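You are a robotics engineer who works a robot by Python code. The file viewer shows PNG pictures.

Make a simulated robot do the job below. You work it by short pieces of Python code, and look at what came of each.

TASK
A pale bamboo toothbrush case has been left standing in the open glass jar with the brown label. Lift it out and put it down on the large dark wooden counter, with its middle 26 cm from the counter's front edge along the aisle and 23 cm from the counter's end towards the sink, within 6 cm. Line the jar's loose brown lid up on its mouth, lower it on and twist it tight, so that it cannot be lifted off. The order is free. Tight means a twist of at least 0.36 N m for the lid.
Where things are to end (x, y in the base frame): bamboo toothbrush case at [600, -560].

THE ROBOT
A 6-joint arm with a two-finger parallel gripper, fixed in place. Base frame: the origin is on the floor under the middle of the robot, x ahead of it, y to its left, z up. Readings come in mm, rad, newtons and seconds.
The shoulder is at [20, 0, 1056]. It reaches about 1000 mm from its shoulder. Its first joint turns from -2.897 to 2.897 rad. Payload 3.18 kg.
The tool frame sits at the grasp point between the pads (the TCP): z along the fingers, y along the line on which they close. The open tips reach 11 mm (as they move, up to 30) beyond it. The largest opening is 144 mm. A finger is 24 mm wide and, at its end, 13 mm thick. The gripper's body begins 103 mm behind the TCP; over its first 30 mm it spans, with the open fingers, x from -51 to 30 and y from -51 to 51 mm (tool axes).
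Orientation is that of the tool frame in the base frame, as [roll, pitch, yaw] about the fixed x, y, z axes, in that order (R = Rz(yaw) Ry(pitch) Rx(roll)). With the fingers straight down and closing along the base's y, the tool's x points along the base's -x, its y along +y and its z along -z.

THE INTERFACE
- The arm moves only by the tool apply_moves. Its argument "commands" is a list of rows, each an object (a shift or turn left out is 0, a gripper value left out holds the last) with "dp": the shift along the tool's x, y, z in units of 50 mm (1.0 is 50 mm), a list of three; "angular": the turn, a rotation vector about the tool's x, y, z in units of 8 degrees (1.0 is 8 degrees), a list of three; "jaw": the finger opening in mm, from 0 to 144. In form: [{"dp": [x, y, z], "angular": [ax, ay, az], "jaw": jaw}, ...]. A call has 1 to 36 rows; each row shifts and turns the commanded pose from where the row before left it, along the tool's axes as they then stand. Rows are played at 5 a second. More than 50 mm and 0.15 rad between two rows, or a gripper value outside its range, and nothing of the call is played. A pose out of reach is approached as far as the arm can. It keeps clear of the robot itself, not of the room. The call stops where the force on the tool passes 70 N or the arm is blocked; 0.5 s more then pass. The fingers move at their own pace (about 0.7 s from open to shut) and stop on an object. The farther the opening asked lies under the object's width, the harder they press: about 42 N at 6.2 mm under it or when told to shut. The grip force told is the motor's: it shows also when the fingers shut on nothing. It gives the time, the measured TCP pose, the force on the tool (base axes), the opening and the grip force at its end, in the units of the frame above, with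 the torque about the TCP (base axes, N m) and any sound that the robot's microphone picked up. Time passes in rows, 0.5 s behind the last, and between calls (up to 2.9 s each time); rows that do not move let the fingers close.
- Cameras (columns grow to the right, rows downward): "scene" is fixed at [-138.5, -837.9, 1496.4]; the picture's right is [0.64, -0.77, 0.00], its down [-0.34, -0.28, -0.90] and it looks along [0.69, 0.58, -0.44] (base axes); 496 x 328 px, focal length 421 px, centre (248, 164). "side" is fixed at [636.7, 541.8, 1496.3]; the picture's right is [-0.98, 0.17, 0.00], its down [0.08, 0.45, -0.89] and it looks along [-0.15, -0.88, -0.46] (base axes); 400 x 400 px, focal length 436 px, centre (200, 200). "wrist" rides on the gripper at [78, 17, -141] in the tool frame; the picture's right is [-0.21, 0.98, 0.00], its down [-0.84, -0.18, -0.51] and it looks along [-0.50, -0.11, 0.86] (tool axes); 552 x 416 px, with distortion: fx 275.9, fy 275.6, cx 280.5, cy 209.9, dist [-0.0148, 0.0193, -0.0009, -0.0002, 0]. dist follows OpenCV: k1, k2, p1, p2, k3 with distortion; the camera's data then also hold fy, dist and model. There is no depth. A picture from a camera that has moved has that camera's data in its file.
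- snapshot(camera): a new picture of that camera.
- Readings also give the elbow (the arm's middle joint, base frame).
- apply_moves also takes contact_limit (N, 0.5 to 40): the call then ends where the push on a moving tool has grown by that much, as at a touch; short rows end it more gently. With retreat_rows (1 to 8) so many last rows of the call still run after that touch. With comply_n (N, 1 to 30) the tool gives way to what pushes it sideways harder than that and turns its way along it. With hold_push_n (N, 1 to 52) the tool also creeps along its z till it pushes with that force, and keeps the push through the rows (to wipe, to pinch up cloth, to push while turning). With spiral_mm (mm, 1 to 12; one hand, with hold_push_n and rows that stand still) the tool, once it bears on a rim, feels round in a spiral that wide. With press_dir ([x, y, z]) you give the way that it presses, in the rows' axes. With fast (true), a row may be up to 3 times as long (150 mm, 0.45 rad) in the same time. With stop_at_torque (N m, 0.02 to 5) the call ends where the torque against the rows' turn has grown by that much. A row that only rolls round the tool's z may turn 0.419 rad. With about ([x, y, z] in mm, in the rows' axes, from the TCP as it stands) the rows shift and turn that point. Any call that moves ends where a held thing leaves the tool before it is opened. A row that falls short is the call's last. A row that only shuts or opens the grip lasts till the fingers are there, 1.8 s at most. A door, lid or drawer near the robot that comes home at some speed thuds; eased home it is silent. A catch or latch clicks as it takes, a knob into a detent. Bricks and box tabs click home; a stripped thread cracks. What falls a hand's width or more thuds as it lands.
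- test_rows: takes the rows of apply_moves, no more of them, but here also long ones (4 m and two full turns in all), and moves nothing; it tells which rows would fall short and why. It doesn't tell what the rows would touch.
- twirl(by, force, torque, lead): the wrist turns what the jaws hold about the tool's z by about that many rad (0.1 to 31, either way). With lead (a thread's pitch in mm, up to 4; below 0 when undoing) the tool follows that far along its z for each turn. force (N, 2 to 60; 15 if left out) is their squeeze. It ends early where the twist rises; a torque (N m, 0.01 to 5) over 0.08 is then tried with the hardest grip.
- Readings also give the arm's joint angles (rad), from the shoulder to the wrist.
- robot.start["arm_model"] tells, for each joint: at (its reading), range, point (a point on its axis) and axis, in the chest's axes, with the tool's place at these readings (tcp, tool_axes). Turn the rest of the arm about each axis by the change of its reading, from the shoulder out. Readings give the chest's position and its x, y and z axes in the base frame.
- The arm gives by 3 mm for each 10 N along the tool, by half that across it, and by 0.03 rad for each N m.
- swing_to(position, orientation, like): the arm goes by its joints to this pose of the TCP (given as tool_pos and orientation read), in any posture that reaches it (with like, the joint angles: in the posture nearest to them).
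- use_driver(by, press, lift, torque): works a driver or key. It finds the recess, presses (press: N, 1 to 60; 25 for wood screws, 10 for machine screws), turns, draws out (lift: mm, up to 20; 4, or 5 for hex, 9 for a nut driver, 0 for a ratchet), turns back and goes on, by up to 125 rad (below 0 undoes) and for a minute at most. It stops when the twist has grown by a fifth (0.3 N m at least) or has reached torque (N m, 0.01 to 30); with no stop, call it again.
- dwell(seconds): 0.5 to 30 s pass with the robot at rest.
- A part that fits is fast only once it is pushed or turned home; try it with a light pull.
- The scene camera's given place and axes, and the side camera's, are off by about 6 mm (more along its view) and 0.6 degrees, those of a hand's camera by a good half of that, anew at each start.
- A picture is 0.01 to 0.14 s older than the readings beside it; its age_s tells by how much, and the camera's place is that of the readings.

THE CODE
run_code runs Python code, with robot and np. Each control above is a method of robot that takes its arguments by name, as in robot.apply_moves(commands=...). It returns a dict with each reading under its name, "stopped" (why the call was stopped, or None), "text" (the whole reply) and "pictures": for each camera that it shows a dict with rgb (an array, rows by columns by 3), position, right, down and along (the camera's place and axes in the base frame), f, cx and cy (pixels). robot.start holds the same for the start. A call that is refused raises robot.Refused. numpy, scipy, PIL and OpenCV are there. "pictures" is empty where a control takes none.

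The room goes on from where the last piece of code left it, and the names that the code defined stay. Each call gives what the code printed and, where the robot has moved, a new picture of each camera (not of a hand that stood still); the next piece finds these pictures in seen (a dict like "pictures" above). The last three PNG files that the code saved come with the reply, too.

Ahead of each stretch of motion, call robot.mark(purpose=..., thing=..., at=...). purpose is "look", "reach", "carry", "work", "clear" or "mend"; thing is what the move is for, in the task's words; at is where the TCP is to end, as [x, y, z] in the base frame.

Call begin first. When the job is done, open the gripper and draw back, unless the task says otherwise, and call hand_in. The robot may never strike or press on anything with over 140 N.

Request:
begin()

```text
The code runs in /workdir/runs/start0.
clock: 0.0
tool_pos: [311.9, 66.1, 956.1]
orientation: [-3.142, -0.001, -3.141]
wrist_force: [-0.5, -0.3, 0.4]
ft_torque: [-0.02, 0.0, 0.0]
width: 143.9
gripper_force: 0.0
joint angles: [-0.223, 0.023, 0.0, 2.393, 0.0, 0.726, 0.223]
elbow: [63.9, 9.2, 1449.0]
chest position: [-0.3, -0.2, 1055.7]
chest axes: [[1.0, 0.0, 0.0], [0.0, 1.0, 0.0], [0.0, 0.0, 1.0]]
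at 0 s; pictures: scene, wrist, side
```

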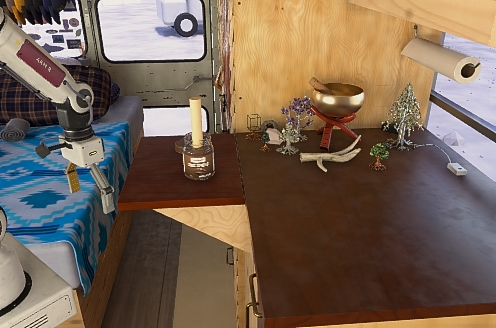

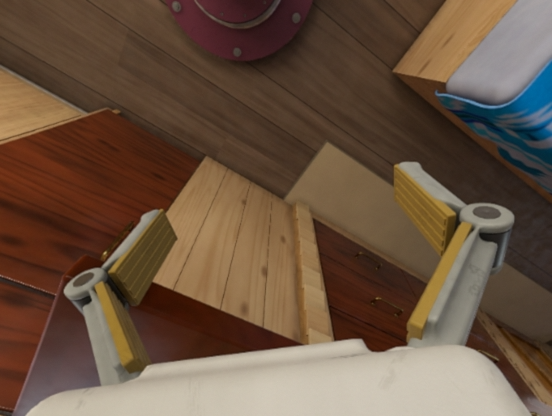

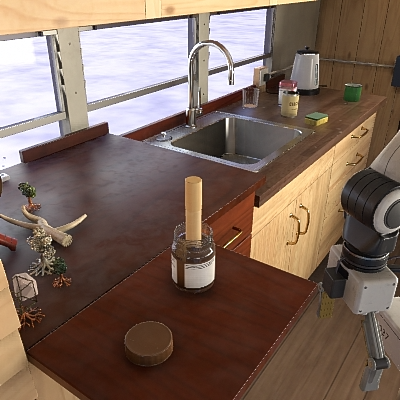

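```python
import cv2, json
from PIL import Image
st=robot.start
print({k:v for k,v in st.items() if k not in('pictures','text')})
for n,p in st['pictures'].items():
    print(n,{k:v for k,v in p.items() if k!='rgb'})
def up(p,name,box=None,s=4):
    im=Image.fromarray(np.asarray(p['rgb']).astype(np.uint8))
    if box: im=im.crop(box)
    im=im.resize((im.width*s,im.height*s),Image.LANCZOS); im.save(name)
up(st['pictures']['scene'],'a.png',s=3)
up(st['pictures']['side'],'b.png',s=3)
```

```text
{'stopped': None, 'clock': 0.0, 'tool_pos': [311.9, 66.1, 956.1], 'orientation': [-3.142, -0.001, -3.141], 'wrist_force': [-0.5, -0.3, 0.4], 'ft_torque': [-0.02, 0.0, 0.0], 'width': 143.9, 'gripper_force': 0.0, 'joint angles': [-0.223, 0.023, 0.0, 2.393, 0.0, 0.726, 0.223], 'elbow': [63.9, 9.2, 1449.0], 'chest position': [-0.3, -0.2, 1055.7], 'chest axes': [[1.0, 0.0, 0.0], [0.0, 1.0, 0.0], [0.0, 0.0, 1.0]], 'arm_model': {'at': [-0.2241, 0.02217, 0.0, 2.3932, 0.0, 0.72623, 0.22393], 'range': [[-2.86234, 2.86234], [-1.46608, 2.05949], [0.0, 0.0], [0.03491, 2.56563], [-2.86234, 2.86234], [-2.00713, 0.95993], [-3.00197, 3.00197]], 'point': [[20.0, 0.0, -168.4], [20.0, 0.0, 0.0], [22.6, 0.6, 118.0], [65.8, 10.4, 392.5], [163.5, 32.7, 337.4], [311.6, 66.5, 166.3], [311.6, 66.5, 96.3]], 'axis': [[0.0, 0.0, -1.0], [-0.2222, 0.975, 0.0], [0.0, 0.0, 0.0], [-0.2222, 0.975, 0.0], [0.6474, 0.1475, -0.7477], [-0.2221, 0.975, 0.0], [0.0, 0.0001, -1.0]], 'slides': [False, False, False, False, False, False, False], 'tcp': [311.6, 66.5, -99.7], 'tool_axes': [[-1.0, 0.0, 0.0], [0.0, 1.0, 0.0001], [0.0, 0.0001, -1.0]]}}
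scene {'position': array([-138.5, -837.9, 1496.4]), 'right': array([ 0.6392, -0.7691,  0.    ]), 'down': array([-0.3355, -0.2788, -0.8999]), 'along': array([ 0.6921,  0.5752, -0.4362]), 'f': 421.2, 'cx': 248.0, 'cy': 164.0, 'age_s': 0.114}
wrist {'position': array([ 233.3,   82.5, 1096.9]), 'right': array([2.087e-01, 9.780e-01, 2.000e-04]), 'down': array([ 0.8431, -0.1801,  0.5067]), 'along': array([ 0.4956, -0.1056, -0.8621]), 'f': 275.9, 'cx': 280.5, 'cy': 209.9, 'fy': 275.6, 'dist': array([-0.0148,  0.0193, -0.0009, -0.0002,  0.    ]), 'model': 'radial', 'age_s': 0.103}
side {'position': array([ 636.7,  541.8, 1496.3]), 'right': array([-0.9847,  0.1744,  0.    ]), 'down': array([ 0.08  ,  0.4516, -0.8887]), 'along': array([-0.155 , -0.875 , -0.4586]), 'f': 436.0, 'cx': 200.0, 'cy': 200.0, 'age_s': 0.087}
at 0 s; pictures: a.png, b.png
```

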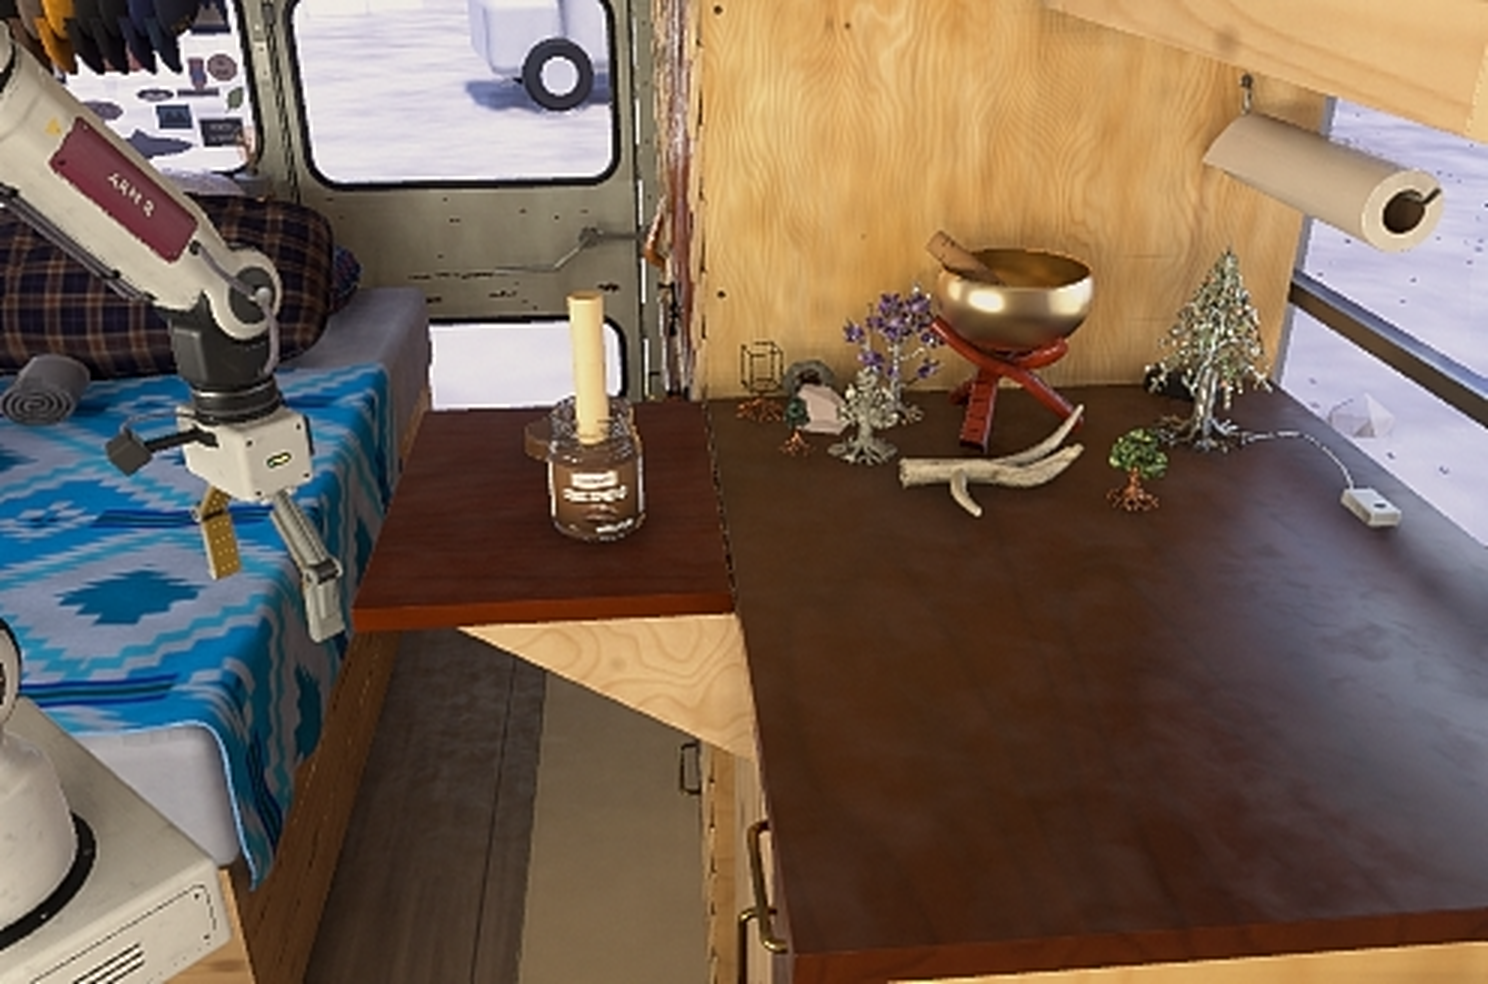

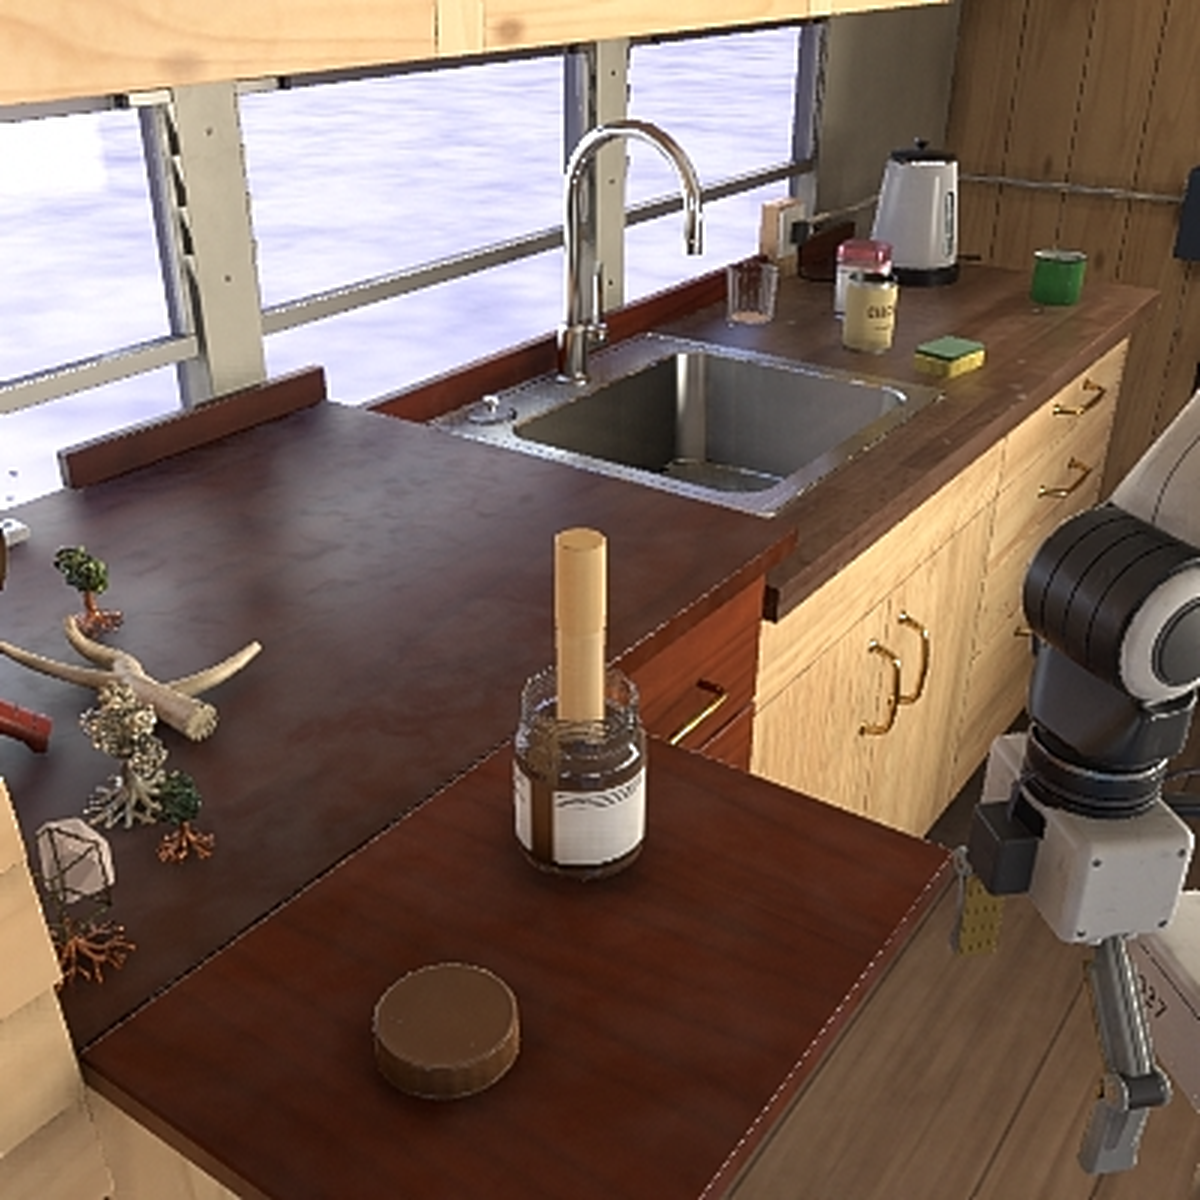

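```python
P0=st['pictures']
def grid(p,name,box,s=10,step=10,gamma=1.0):
    a=np.asarray(p['rgb']).astype(np.uint8)
    if gamma!=1: a=(255*(a/255.)**gamma).astype(np.uint8)
    im=np.array(Image.fromarray(a).crop(box).resize(((box[2]-box[0])*s,(box[3]-box[1])*s),Image.BICUBIC))
    for x in range((box[0]//step+1)*step,box[2],step):
        X=int((x-box[0]+.5)*s); cv2.line(im,(X,0),(X,8),(0,255,0),1); cv2.putText(im,str(x),(X-12,20),0,.4,(0,255,0),1)
        for y in range((box[1]//step+1)*step,box[3],step):
            cv2.circle(im,(X,int((y-box[1]+.5)*s)),1,(0,255,0),-1)
    for y in range((box[1]//step+1)*step,box[3],step):
        Y=int((y-box[1]+.5)*s); cv2.putText(im,str(y),(0,Y+4),0,.4,(0,255,0),1)
    Image.fromarray(im).save(name)
grid(P0['scene'],'a.png',(160,85,240,195),s=10)
grid(P0['side'],'b.png',(155,165,235,305),s=8)
grid(P0['side'],'c.png',(110,305,190,380),s=10)
```

```text
at 0 s; pictures: a.png, b.png, c.png
```

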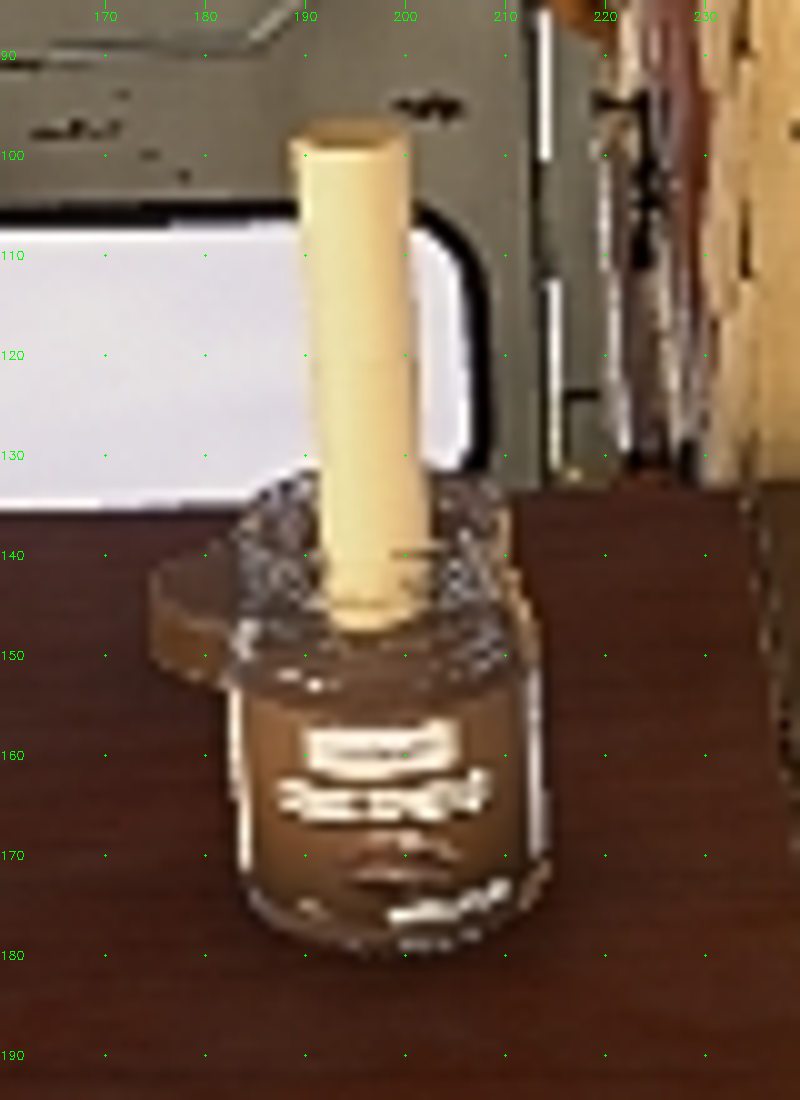

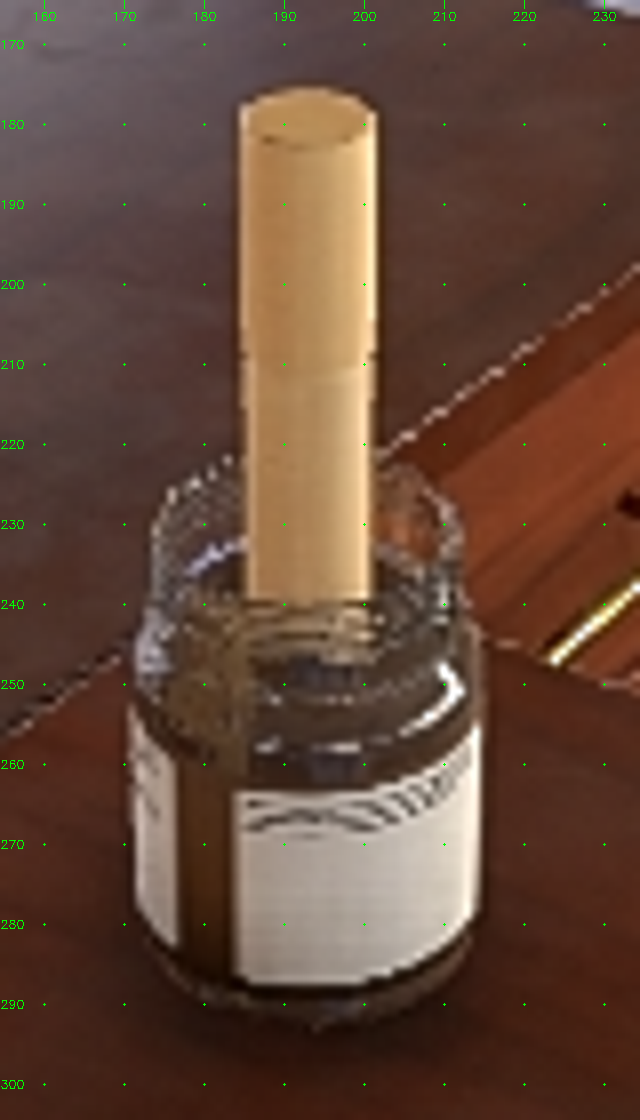

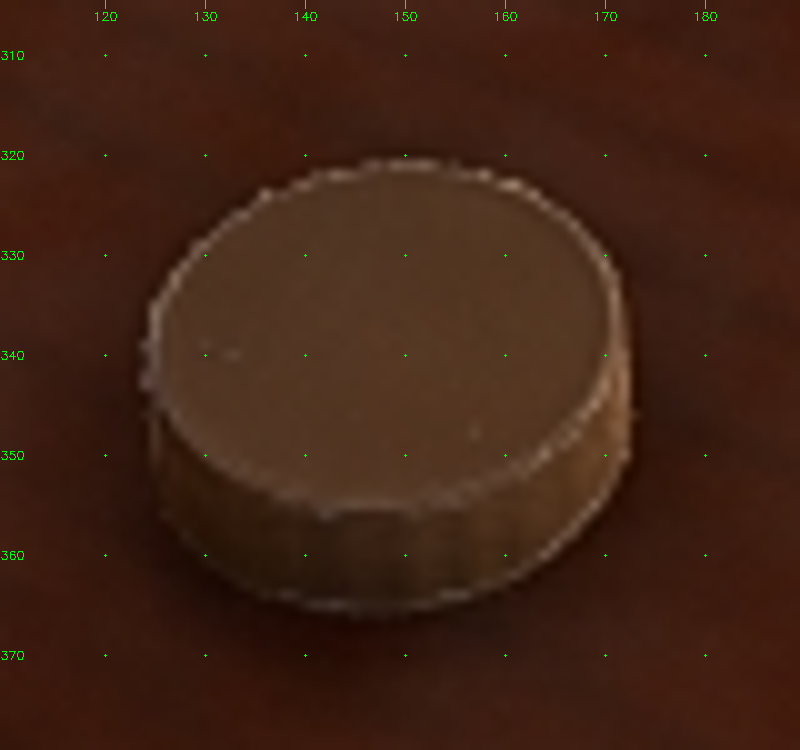

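```python
def ray(p,u,v):
    if 'dist' in p:
        K=np.array([[p['f'],0,p['cx']],[0,p['fy'],p['cy']],[0,0,1.]])
        x,y=cv2.undistortPoints(np.array([[[u,v]]],float),K,np.array(p['dist'],float))[0,0]
    else: x,y=(u-p['cx'])/p['f'],(v-p['cy'])/p['f']
    d=np.array(p['along'])+x*np.array(p['right'])+y*np.array(p['down'])
    return np.array(p['position'],float),d/np.linalg.norm(d)
def proj(p,X):
    X=np.atleast_2d(np.array(X,float))-p['position']
    c=np.stack([X@p['right'],X@p['down'],X@p['along']],1)
    if 'dist' in p:
        K=np.array([[p['f'],0,p['cx']],[0,p['fy'],p['cy']],[0,0,1.]])
        return cv2.projectPoints(c,np.zeros(3),np.zeros(3),K,np.array(p['dist'],float))[0][:,0]
    return np.stack([p['cx']+p['f']*c[:,0]/c[:,2],p['cy']+p['f']*c[:,1]/c[:,2]],1)
def tri(*obs):
    A=np.zeros((3,3));b=np.zeros(3);rs=[ray(*o) for o in obs]
    for o,d in rs:
        M=np.eye(3)-np.outer(d,d);A+=M;b+=M@o
    X=np.linalg.solve(A,b)
    return X.round(1),[round(float(np.linalg.norm(np.cross(X-o,d))),1) for o,d in rs]
def onz(p,u,v,z):
    o,d=ray(p,u,v);return (o+d*(z-o[2])/d[2]).round(1)
S,D=P0['scene'],P0['side']
print('case top',tri((S,194.6,98.2),(D,193,179)))
print('mouth',tri((S,196.7,137.5),(D,192.7,230.5)))
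print('jar base',tri((S,199,171),(D,193,278)))
print('lid top',tri((S,187,143),(D,147.7,338)))
print('shelf corner near robot',tri((S,353/3-.33,609/3-.33),(D,953/3-.33,851/3-.33)))
print('shelf corner far wall',tri((S,703/3-.33,402/3-.33),(D,82/3-.33,1056/3-.33)))
print('counter corner',tri((S,794/3-.33,955/3-.33),(D,797/3-.33,531/3-.33)))
print('antler end',tri((S,903/3-.33,473/3-.33),(D,203/3-.33,722/3-.33)))
print('antler tine',tri((S,978/3-.33,514/3-.33),(D,259/3-.33,646/3-.33)))
```

```text
case top (array([ 533.9, -110.6, 1195.7]), [1.2, 1.2])
mouth (array([ 534.2, -111.2, 1094.5]), [0.0, 0.0])
jar base (array([ 537.2, -106.2,  996. ]), [2.4, 2.4])
lid top (array([ 631. ,   40. , 1005.4]), [2.5, 2.5])
shelf corner near robot (array([312.4, -61.8, 986.8]), [4.4, 4.4])
shelf corner far wall (array([814.2,  15.4, 985.1]), [2.3, 2.3])
counter corner (array([ 256.6, -542.2,  986.4]), [0.9, 0.9])
antler end (array([ 775.6, -269.7, 1000.7]), [0.5, 0.5])
antler tine (array([ 742.2, -369. , 1003.3]), [0.8, 0.8])
at 0 s; pictures: none, as the robot has not moved
```

```python
from scipy.spatial.transform import Rotation as Ro
from scipy.optimize import least_squares
am=st['arm_model']; q0=np.array(am['at']); rng=np.array(am['range']); CH=np.array(st['chest position'])
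PT=np.array(am['point']);AX=np.array(am['axis'])
def fk(q,pts=False):
    R=np.eye(3);t=np.zeros(3);out=[]
    for i in range(7):
        out.append(R@PT[i]+t+CH)
        if i==2: continue
        a=AX[i]/np.linalg.norm(AX[i]);r=Ro.from_rotvec(a*(q[i]-q0[i])).as_matrix()
        t=R@(PT[i]-r@PT[i])+t;R=R@r
    p=R@np.array(am['tcp'])+t+CH; Rt=R@np.array(am['tool_axes']).T
    return (p,Rt,np.array(out)) if pts else (p,Rt)
def RofO(o): return Ro.from_euler('xyz',o).as_matrix()
cur={'p':np.array(st['tool_pos']),'R':RofO(st['orientation'])}
def row(p0,R0,p1,R1,jaw=None):
    r={'dp':(R0.T@(np.array(p1)-p0)/50).tolist(),'angular':(np.degrees(Ro.from_matrix(R0.T@R1).as_rotvec())/8).tolist()}
    if jaw is not None:r['jaw']=float(jaw)
    return r
Rd=np.diag([-1.,1,-1])
for tp in [(534,-111,1090),(534,-111,1160),(534,-111,1290),(631,40,1000),(600,-560,1160),(600,-560,1005),(430,-70,1090)]:
    r=robot.test_rows(commands=[row(cur['p'],cur['R'],tp,Rd)])
    print(tp,r['text'])
```

```text
(534, -111, 1090) would fall short: row 1 (row 1: joint 5 at its end (1 is at the shoulder); short by 173.0 mm and 0.0 rad; no clear posture reaches the last pose from here; it does with the tool turned by [0.0, -0.262, 0.0] rad about the base axes)
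(534, -111, 1160) would fall short: row 1 (row 1: joint 5 at its end (1 is at the shoulder); short by 239.0 mm and 0.0 rad; no clear posture reaches the last pose from here; it does with the tool turned by [-0.524, 0.0, 0.0] rad about the base axes)
(534, -111, 1290) would fall short: row 1 (row 1: joint 5 at its end (1 is at the shoulder); short by 351.0 mm and 0.0 rad; no clear posture reaches the last pose from here; it does with the tool turned by [0.367, -0.367, 0.0] rad about the base axes)
(631, 40, 1000) would fall short: row 1 (row 1: joint 5 at its end (1 is at the shoulder); short by 126.0 mm and 0.017 rad; no clear posture reaches the last pose from here; it does with the tool turned by [0.262, 0.0, 0.0] rad about the base axes)
(600, -560, 1160) would fall short: row 1 (row 1: joint 5 at its end (1 is at the shoulder); short by 502.0 mm and 0.0 rad; no clear posture reaches the last pose from here)
(600, -560, 1005) would fall short: row 1 (row 1: joint 5 at its end (1 is at the shoulder); short by 356.0 mm and 0.0 rad; no clear posture reaches the last pose from here)
(430, -70, 1090) would fall short: row 1 (row 1: joint 5 at its end (1 is at the shoulder); short by 113.0 mm and 0.0 rad; no clear posture reaches the last pose from here; it does with the tool turned by [0.192, -0.192, 0.0] rad about the base axes)
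at 0 s; pictures: scene, wrist, side
```

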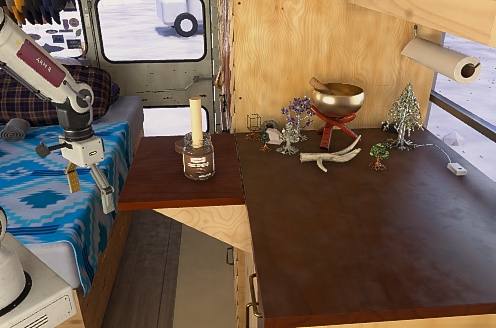

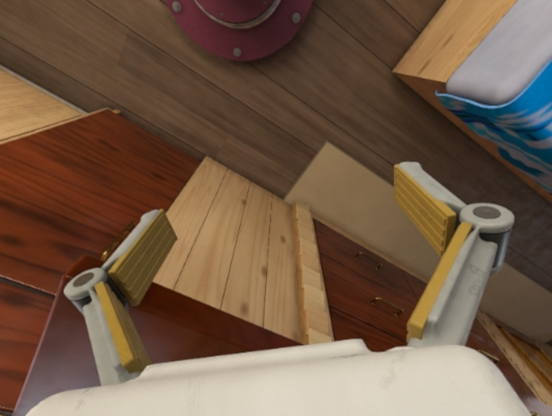

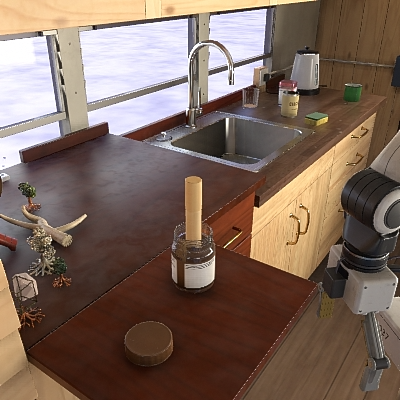

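```python
def Rpt(psi,th): return Ro.from_euler('z',psi,degrees=True).as_matrix()@Ro.from_euler('y',-th,degrees=True).as_matrix()@Rd
IDX=[0,1,3,4,5,6]
def ik(p,R,qi):
    def f(x):
        q=np.zeros(7);q[IDX]=x;pp,RR=fk(q)
        return np.r_[(pp-p)/300,Ro.from_matrix(RR@R.T).as_rotvec()]
    s=least_squares(f,np.array(qi)[IDX],method='lm');q=np.zeros(7);q[IDX]=s.x
    m=np.minimum(q-rng[:,0],rng[:,1]-q)[IDX]
    return q,m.min(),np.abs(s.fun).max()
for th in (20,25,30,35,40,45,50):
    q=q0.copy();out=[]
    for d in range(0,100,10):
        q,m,e=ik(np.array([528,-110,1105.]),Rpt(-12+d,th),q);out.append(f"{d}:{q[4]:.2f},{q[5]:.2f}")
    print(th,' '.join(out))
for th in (35,45,55,65):
  for p,psi in [((534,-111,1165),-12),((534,-111,1295),-12),((600,-560,1250),-44),((600,-560,1160),-44),((631,40,1015),4)]:
    q,m,e=ik(np.array(p,float),Rpt(psi,th),q0);print(th,p,q.round(2),round(m,2),round(e,4))
# overhead cabinet edge: along (1,1)/sqrt2
n=np.array([1,-1,0])/2**.5
for cam,uv in [(S,(350,1)),(S,(494,46)),(D,(1,33)),(D,(250,7))]:
    o,d=ray(cam,*uv);print([(round(o@n-565+(z-o[2])/d[2]*(d@n)),z) for z in (1440,1420,1400,1380,1360)])
```

```text
20 0:0.00,0.86 10:0.10,0.87 20:0.18,0.90 30:0.25,0.95 40:0.30,1.01 50:0.34,1.08 60:0.36,1.16 70:0.36,1.24 80:0.36,1.32 90:0.35,1.40
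25 0:0.00,0.73 10:0.14,0.75 20:0.26,0.79 30:0.35,0.86 40:0.41,0.94 50:0.45,1.03 60:0.46,1.13 70:0.46,1.23 80:0.45,1.32 90:0.43,1.42
30 0:0.00,0.60 10:0.20,0.63 20:0.36,0.69 30:0.47,0.78 40:0.53,0.88 50:0.56,0.99 60:0.57,1.11 70:0.56,1.22 80:0.54,1.33 90:0.51,1.44
35 0:0.01,0.47 10:0.30,0.51 20:0.50,0.59 30:0.62,0.71 40:0.67,0.84 50:0.69,0.97 60:0.68,1.10 70:0.65,1.23 80:0.62,1.35 90:0.59,1.47
40 0:0.01,0.33 10:0.46,0.39 20:0.70,0.51 30:0.80,0.66 40:0.83,0.81 50:0.81,0.96 60:0.79,1.10 70:0.75,1.24 80:0.70,1.37 90:0.66,1.50
45 0:0.02,0.19 10:0.75,0.29 20:0.97,0.46 30:1.00,0.63 40:0.99,0.80 50:0.94,0.96 60:0.89,1.12 70:0.84,1.26 80:0.78,1.40 90:0.73,1.54
50 0:0.09,0.04 10:1.28,0.23 20:1.28,0.44 30:1.22,0.64 40:1.15,0.82 50:1.07,0.98 60:0.99,1.14 70:0.92,1.29 80:0.85,1.43 90:0.79,1.58
35 (534, -111, 1165) [ 0.21  0.01  0.    1.87  0.    0.65 -0.01] 0.31 0.0
35 (534, -111, 1295) [ 0.21  0.01  0.    1.49  0.    1.04 -0.  ] -0.08 0.0
35 (600, -560, 1250) [ 0.77  0.91  0.    0.21 -0.    1.34  0.  ] -0.38 0.0461
35 (600, -560, 1160) [ 0.77  0.91  0.    0.45 -0.    1.18  0.  ] -0.22 0.0
35 (631, 40, 1015) [-0.06  0.35  0.    1.89  0.01  0.29 -0.02] 0.67 0.0
45 (534, -111, 1165) [ 0.21 -0.06  0.    2.04  0.01  0.38 -0.01] 0.53 0.0
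45 (534, -111, 1295) [ 0.21 -0.09  0.    1.68  0.    0.77 -0.01] 0.19 0.0
45 (600, -560, 1250) [ 0.77  0.79  0.    0.49 -0.    1.08  0.  ] -0.12 0.0
45 (600, -560, 1160) [ 0.77  0.69  0.    0.96 -0.    0.71  0.  ] 0.25 0.0
45 (631, 40, 1015) [-0.06  0.32  0.    2.04 -0.41 -0.01  0.41] 0.52 0.0
55 (534, -111, 1165) [ 0.21 -0.1   0.    2.19  0.04  0.09 -0.04] 0.37 0.0
55 (534, -111, 1295) [ 0.21 -0.17  0.    1.86  0.01  0.49 -0.01] 0.47 0.0
55 (600, -560, 1250) [ 0.77  0.6   0.    0.96 -0.    0.62  0.  ] 0.34 0.0
55 (600, -560, 1160) [ 0.77  0.6   0.    1.23 -0.    0.36  0.  ] 0.6 0.0
55 (631, 40, 1015) [-0.06  0.33  0.    2.17 -0.02 -0.32  0.01] 0.39 0.0
65 (534, -111, 1165) [ 0.21 -0.11  0.    2.33 -0.02 -0.21  0.02] 0.23 0.0
65 (534, -111, 1295) [ 0.21 -0.23  0.    2.03  0.02  0.2  -0.02] 0.54 0.0
65 (600, -560, 1250) [ 0.77  0.51  0.    1.22 -0.    0.27  0.  ] 0.69 0.0
65 (600, -560, 1160) [ 0.77  0.56  0.    1.42 -0.02  0.03  0.02] 0.93 0.0
65 (631, 40, 1015) [-0.06  0.38  0.    2.28 -0.01 -0.65  0.01] 0.29 0.0
[(147, 1440), (224, 1420), (301, 1400), (379, 1380), (456, 1360)]
[(137, 1440), (210, 1420), (283, 1400), (357, 1380), (430, 1360)]
[(-29, 1440), (137, 1420), (304, 1400), (470, 1380), (637, 1360)]
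[(-39, 1440), (124, 1420), (287, 1400), (450, 1380), (613, 1360)]
at 0 s; pictures: none, as the robot has not moved
```

```python
from scipy.interpolate import PchipInterpolator
cur['q']=np.array(st['joint angles']); cur['w']=np.array([*cur['p'],0,0.])
def plan(wps,step=32,astep=6.5,ease=True,n=None):
    # waypoints: x,y,z,psi,theta ; smooth curve from the present one
    W=np.array([cur['w']]+[list(w) for w in wps],float)
    d=np.maximum(np.linalg.norm(np.diff(W[:,:3],axis=0),axis=1)/step,np.linalg.norm(np.diff(W[:,3:],axis=0),axis=1)/astep)
    s=np.r_[0,np.cumsum(d)];f=PchipInterpolator(s,W)
    n=n or int(np.ceil(s[-1]+(2 if ease else 0)))
    v=np.ones(n)
    if ease and n>=4: v[0]=v[-1]=.35;v[1]=v[-2]=.75
    return f(np.cumsum(v)/v.sum()*s[-1])
def rows_of(path,jaw=None):
    p,R=cur['p'],cur['R'];rows=[]
    for i,w in enumerate(path):
        R1=Rpt(w[3],w[4]);j=jaw[i] if isinstance(jaw,(list,np.ndarray)) else jaw
        rows.append(row(p,R,w[:3],R1,j));p,R=np.array(w[:3]),R1
    return rows
def check(path,show=True):
    q=cur['q'].copy()
    for w in path:
        q,m,e=ik(np.array(w[:3]),Rpt(w[3],w[4]),q)
        if show or m<.03 or e>1e-4: print(np.round(w,0),q.round(2),round(m,2),round(e,4))
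def psith(R):
    y=R[:,1];psi=np.degrees(np.arctan2(-y[0],y[1]));z=Ro.from_euler('z',-psi,degrees=True).apply(R[:,2])
    return psi,np.degrees(np.arctan2(z[0],-z[2])),np.degrees(np.arcsin(y[2]))
LOG=[]
def rep(r):
    LOG.append(r);cur['q']=np.array(r['joint angles']);cur['r']=r
    print('t',r['clock'],'stop',r['stopped'],'pos',r['tool_pos'],'psi/th/roll',np.round(psith(RofO(r['orientation'])),2),'F',r['wrist_force'],'T',r['ft_torque'],'w',r['width'],'g',r['gripper_force'],'q',r['joint angles'])
def sync(r):
    cur['p']=np.array(r['tool_pos']);cur['R']=RofO(r['orientation']);cur['w']=np.array([*cur['p'],*psith(cur['R'])[:2]])
def go(path,jaw=None,**kw):
    r=robot.apply_moves(commands=rows_of(path,jaw),**kw);w=np.array(path[-1],float)
    cur['p']=w[:3].copy();cur['R']=Rpt(w[3],w[4]);cur['w']=w
    rep(r)
    if r['stopped']: sync(r);print(r['text'])
    return r
path=plan([(318,66,1030,0,12),(385,10,1140,-3,33),(470,-97,1195,-12.2,48)])
check(path)
print(robot.test_rows(commands=rows_of(path))['text'])
```

```text
[312.  66. 967.   0.   2.] [-0.23 -0.02  0.    2.39 -0.01  0.73  0.24] 0.17 0.0
[313.  66. 990.   0.   5.] [-0.24 -0.1   0.    2.4  -0.03  0.75  0.26] 0.17 0.0
[ 316.   66. 1019.    0.   10.] [-0.26 -0.19  0.    2.39 -0.07  0.77  0.3 ] 0.17 0.0
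[ 322.   65. 1046.   -0.   15.] [-0.27 -0.26  0.    2.38 -0.1   0.78  0.33] 0.18 0.0
[ 333.   57. 1072.   -0.   20.] [-0.25 -0.32  0.    2.36 -0.12  0.77  0.33] 0.19 0.0
[ 3.490e+02  4.400e+01  1.097e+03 -1.000e+00  2.400e+01] [-0.21 -0.35  0.    2.33 -0.13  0.76  0.3 ] 0.2 0.0
[ 366.   28. 1120.   -2.   29.] [-0.15 -0.37  0.    2.3  -0.13  0.72  0.26] 0.24 0.0
[ 383.   12. 1138.   -3.   33.] [-0.09 -0.38  0.    2.28 -0.12  0.68  0.21] 0.28 0.0
[ 399.   -4. 1153.   -4.   36.] [-0.03 -0.38  0.    2.26 -0.1   0.63  0.16] 0.3 0.0
[ 415.  -23. 1166.   -6.   39.] [ 0.03 -0.37  0.    2.24 -0.08  0.58  0.11] 0.32 0.0
[ 432.  -45. 1178.   -7.   42.] [ 0.09 -0.35  0.    2.22 -0.05  0.53  0.07] 0.34 0.0
[ 450.  -69. 1188.  -10.   45.] [ 0.15 -0.31  0.    2.2  -0.02  0.47  0.03] 0.37 0.0
[ 464.  -88. 1193.  -11.   47.] [ 0.19 -0.29  0.    2.18 -0.01  0.43  0.01] 0.39 0.0
[ 470.  -97. 1195.  -12.   48.] [ 0.21 -0.27  0.    2.17 -0.    0.41  0.  ] 0.4 0.0
every row is in reach
at 0 s; pictures: scene, wrist, side
```

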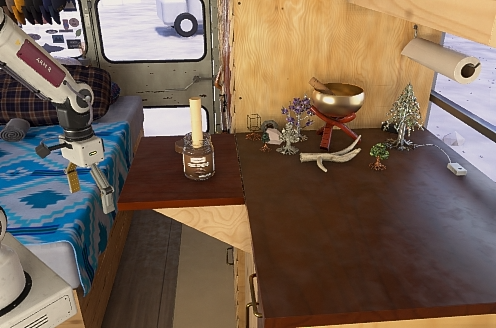

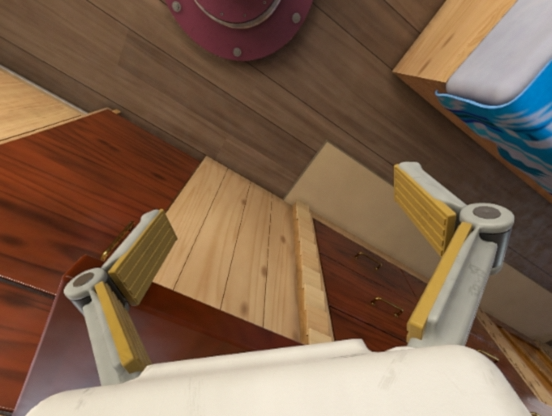

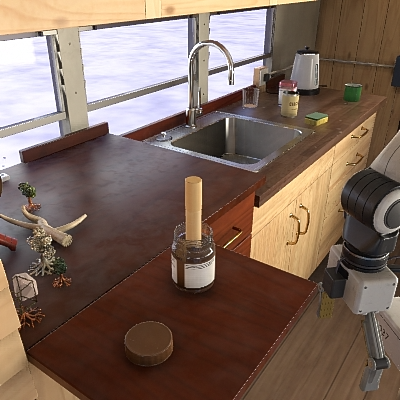

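```python
np.set_printoptions(suppress=True,linewidth=150)
robot.mark(purpose='reach',thing='bamboo toothbrush case',at=[534,-111,1160])
n=len(path)
r=go(path,jaw=[None]*3+[72]*(n-3))
P1=r['pictures'];print(P1.keys())
```

```text
t 3.4 stop None pos [469.6, -97.3, 1196.1] psi/th/roll [-12.06  47.96   0.21] F [0.5, 0.4, 0.2] T [-0.01, -0.03, -0.04] w 72.7 g 0.1 q [0.215, -0.271, 0.0, 2.169, 0.016, 0.405, -0.014]
dict_keys([])
at 3 s; pictures: scene, wrist, side
```

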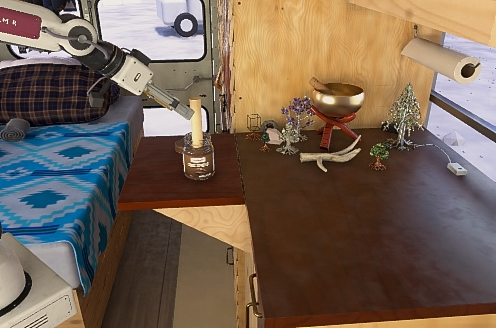

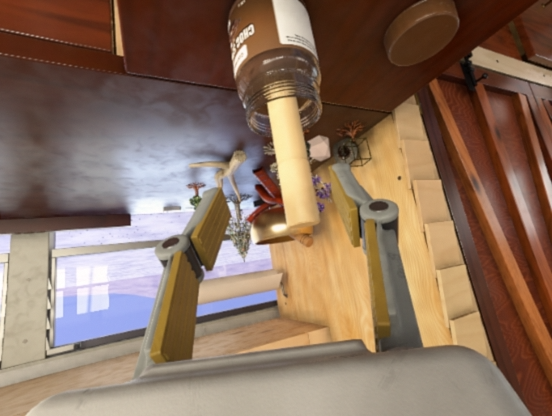

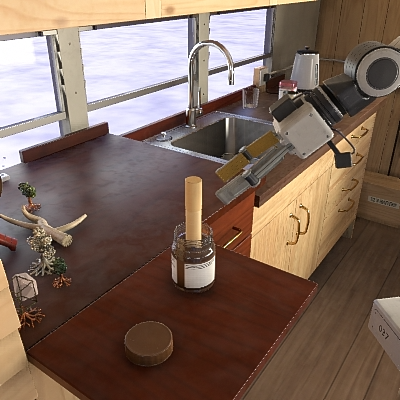

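```python
P1=dict(seen);W1=P1['wrist'];R1r=r
print({k:v for k,v in W1.items() if k!='rgb'})
grid(W1,'a.png',(215,0,345,150),s=7,gamma=.8)
grid(W1,'b.png',(370,0,475,80),s=9,gamma=.7)
grid(W1,'c.png',(150,140,410,290),s=5)
```

```text
{'position': array([ 319.7,  -47.5, 1231.4]), 'right': array([0.3405, 0.9269, 0.1583]), 'down': array([ 0.1445, -0.2179,  0.9652]), 'along': array([ 0.929 , -0.3057, -0.2081]), 'f': 275.9, 'cx': 280.5, 'cy': 209.9, 'fy': 275.6, 'dist': array([-0.0148,  0.0193, -0.0009, -0.0002,  0.    ]), 'model': 'radial', 'age_s': 0.091}
at 3 s; pictures: a.png, b.png, c.png
```

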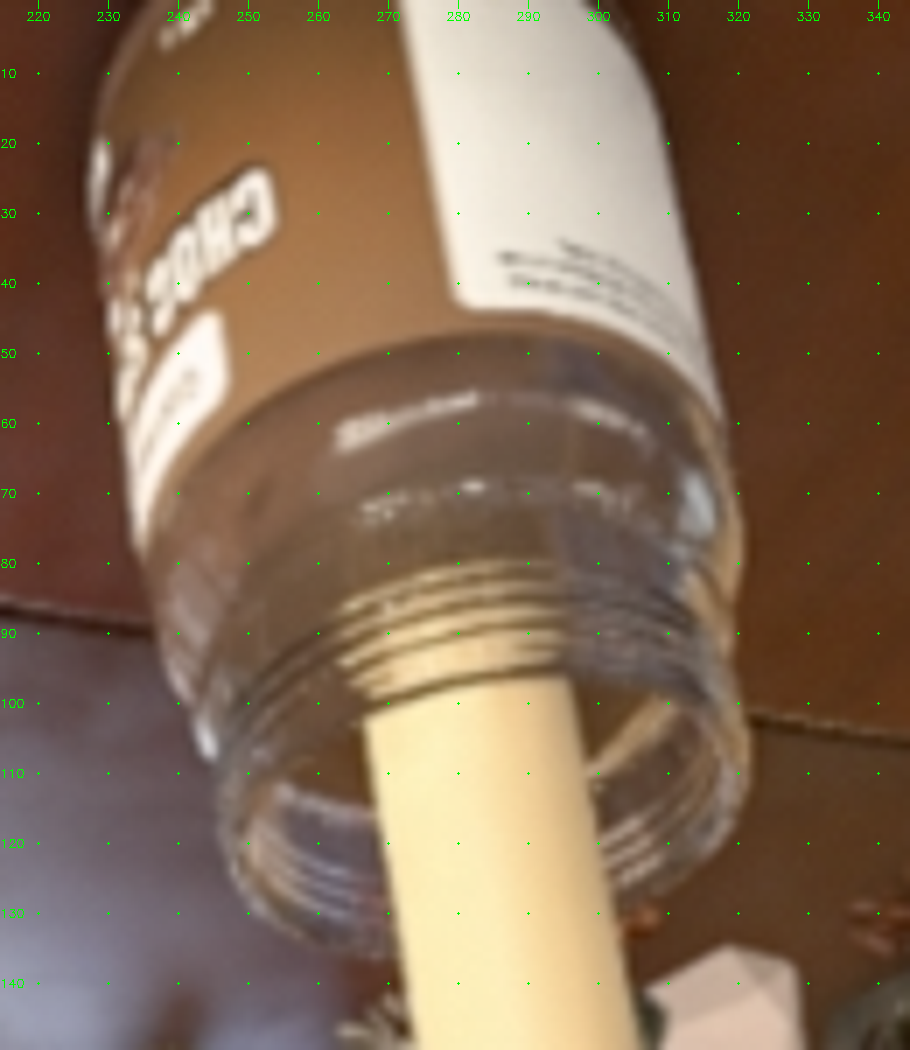

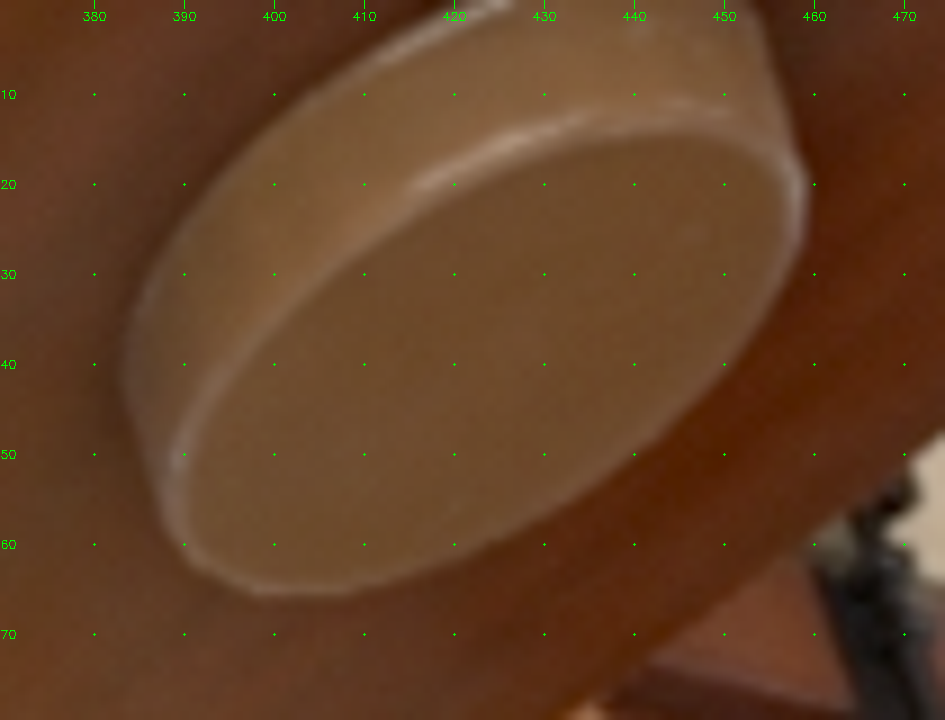

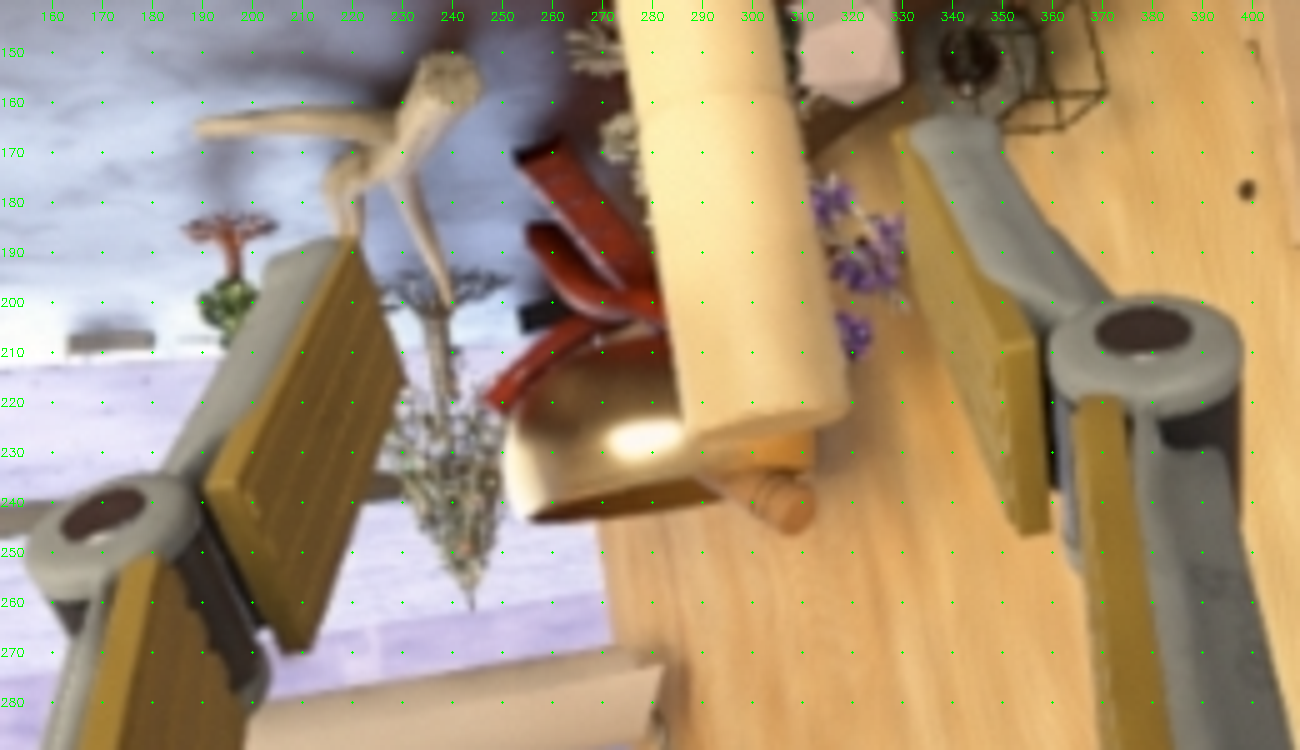

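```python
def toolray(p,r,u,v):
    o,d=ray(p,u,v);R=RofO(r['orientation']);return R.T@(o-np.array(r['tool_pos'])),R.T@d
for y,pts in [(-36.3,[(221.5,188),(231,217),(212,270),(197,238)]),(36.3,[(328,166),(331,197),(353,246),(350,210)])]:
    for i,uv in enumerate(pts):
        o,d=toolray(W1,R1r,*uv);x=12 if i in(0,3) else -12
        print(uv,(o+d*(y-o[1])/d[1]).round(1),(o+d*(x-o[0])/d[0]).round(1))
print('case top',tri((S,194.6,98.2),(D,193,179),(W1,303,226)))
print('mouth',tri((S,196.7,137.5),(D,192.7,230.5),(W1,283.7,115.5)))
print('lid top',tri((S,187,143),(D,147.7,338),(W1,423,39.5)))
print('antler end',tri((S,903/3-.33,473/3-.33),(D,203/3-.33,722/3-.33),(W1,240,155.5)))
print('antler tine',tri((S,978/3-.33,514/3-.33),(D,259/3-.33,646/3-.33),(W1,189,165)))
def circ(c,rad,n=72):
    t=np.linspace(0,2*np.pi,n);return np.array(c)+rad*np.c_[np.cos(t),np.sin(t),0*t]
def over(p,name,box,curves,s=8,gamma=.8):
    grid(p,name,box,s,gamma=gamma);im=np.array(Image.open(name))
    for c in curves:
        for uv in proj(p,c): cv2.circle(im,(int((uv[0]-box[0]+.5)*s),int((uv[1]-box[1]+.5)*s)),1,(0,255,255),-1)
    Image.fromarray(im).save(name)
cs=[circ((534,-111,1094.5),33.5),circ((534,-111,1195.7),13.7),circ((534,-111,1150),13.7),circ((534,-111,1000),40),circ((534,-111,1050),40),circ((631,40,1005.4),36),circ((631,40,986),36)]
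over(W1,'a.png',(215,0,475,250),cs,s=5)
```

```text
(221.5, 188) [ 10.  -36.3  21.2] [ 12.  -34.7  16.5]
(231, 217) [-11.6 -36.3  19.5] [-12.  -36.5  20.1]
(212, 270) [ -8.3 -36.3 -36.2] [-12.  -38.6 -31.7]
(197, 238) [ 12.4 -36.3 -36.6] [ 12.  -36.6 -35.9]
(328, 166) [-2.9 36.3 53.4] [12.  32.9 18.1]
(331, 197) [-34.7  36.3  62.9] [-12.   32.5  22.2]
(353, 246) [-18.   36.3 -23.8] [-12.   35.1 -31.1]
(350, 210) [  5.7  36.3 -25.4] [ 12.   34.7 -35.3]
case top (array([ 536.6, -104.6, 1197.5]), [4.1, 2.7, 3.6])
mouth (array([ 537.2, -105.2, 1096.1]), [4.3, 2.9, 4.0])
lid top (array([ 631.9,   44.1, 1007.3]), [4.5, 2.9, 3.7])
antler end (array([ 777.5, -266.2, 1001.7]), [3.2, 2.5, 4.0])
antler tine (array([ 745.4, -364.4, 1003.9]), [4.0, 3.9, 5.4])
at 3 s; pictures: a.png
```

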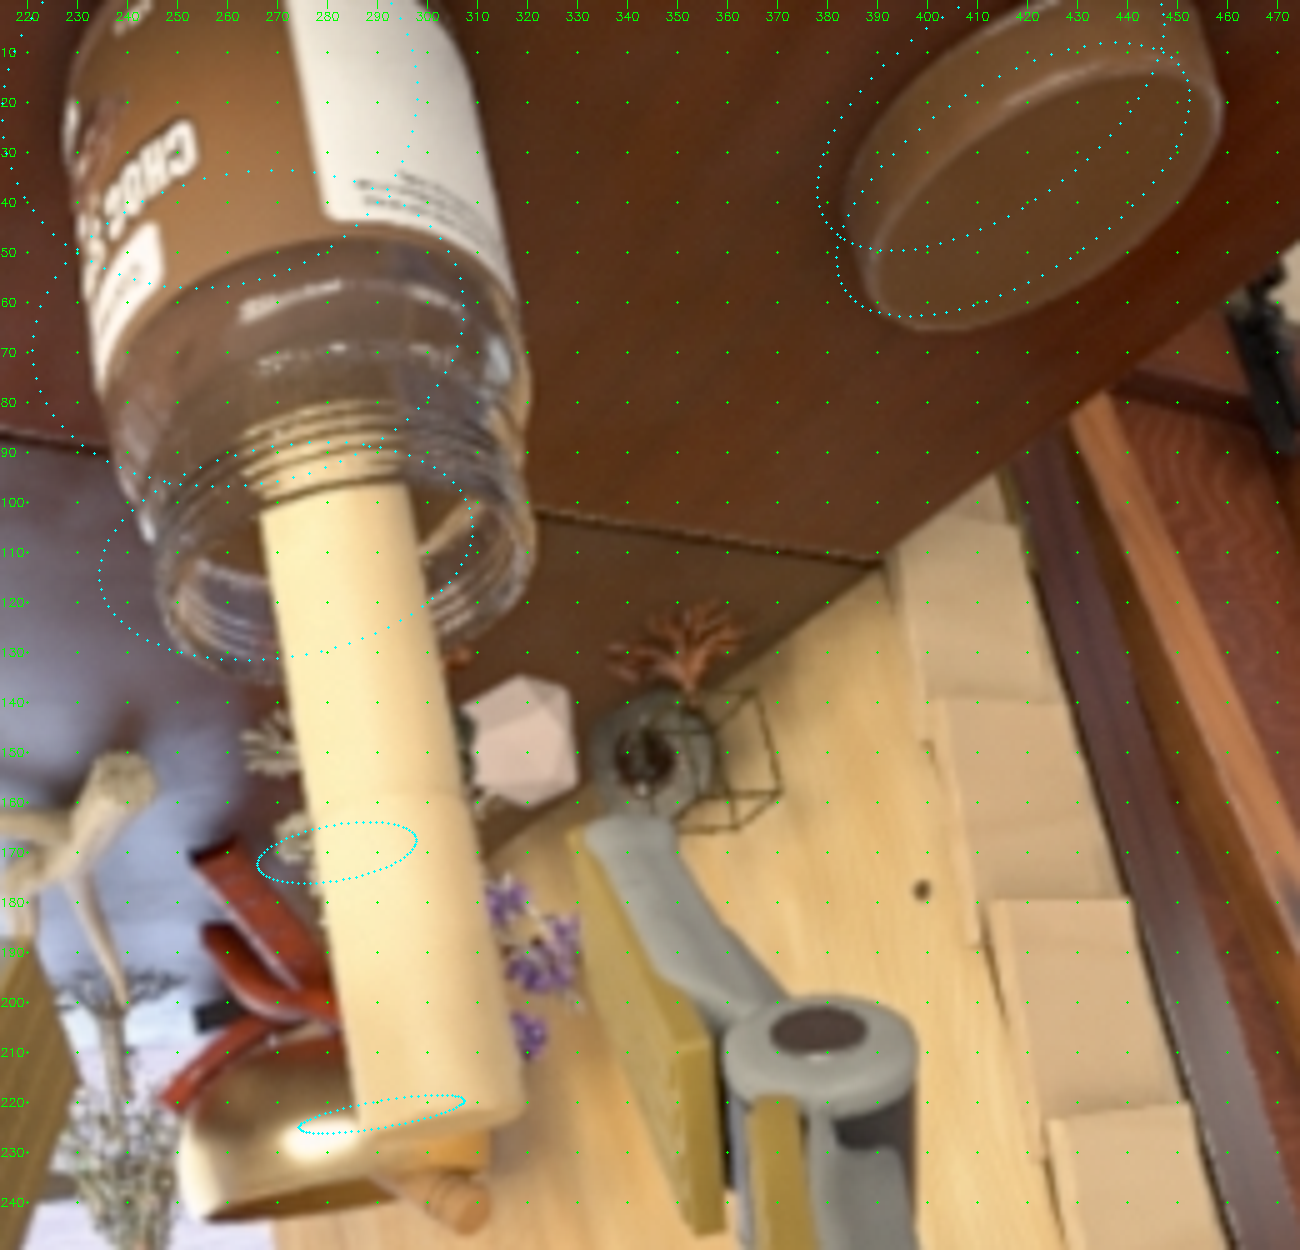

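```python
robot.mark(purpose='reach',thing='bamboo toothbrush case',at=[538,-101,1160])
path=plan([(538,-101,1160,-11.5,48)],step=20)
check(path,False)
r=go(path,jaw=[None,None,None]+[52]*(len(path)-3))
```

```text
t 5.1 stop None pos [537.4, -100.7, 1160.9] psi/th/roll [-11.53  47.79   0.18] F [-0.5, -0.1, 0.6] T [0.0, 0.0, 0.01] w 51.5 g 0.1 q [0.185, -0.07, 0.0, 2.094, -0.042, 0.283, 0.054]
at 5 s; pictures: scene, wrist, side
```

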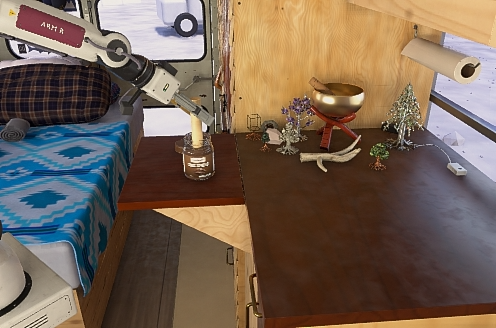

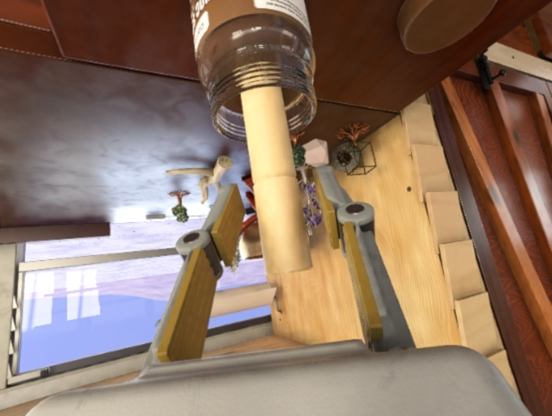

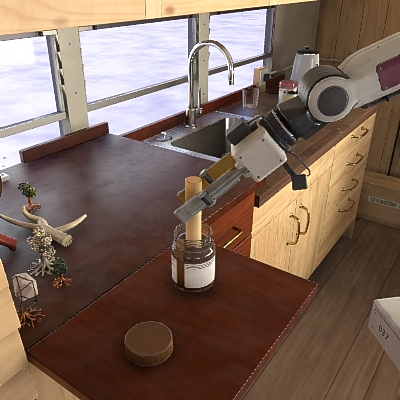

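```python
P2=dict(seen);W2=P2['wrist'];R2r=r
cs=[circ((538,-101,1096),33.5),circ((538,-101,1197.5),13.7),circ((538,-101,1150),13.7),circ((538,-101,1050),40)]
over(W2,'a.png',(170,0,390,290),cs,s=4)
grid(P2['side'],'b.png',(160,110,300,250),s=7)
grid(P2['scene'],'c.png',(130,55,240,150),s=9)
```

```text
at 5 s; pictures: a.png, b.png, c.png
```

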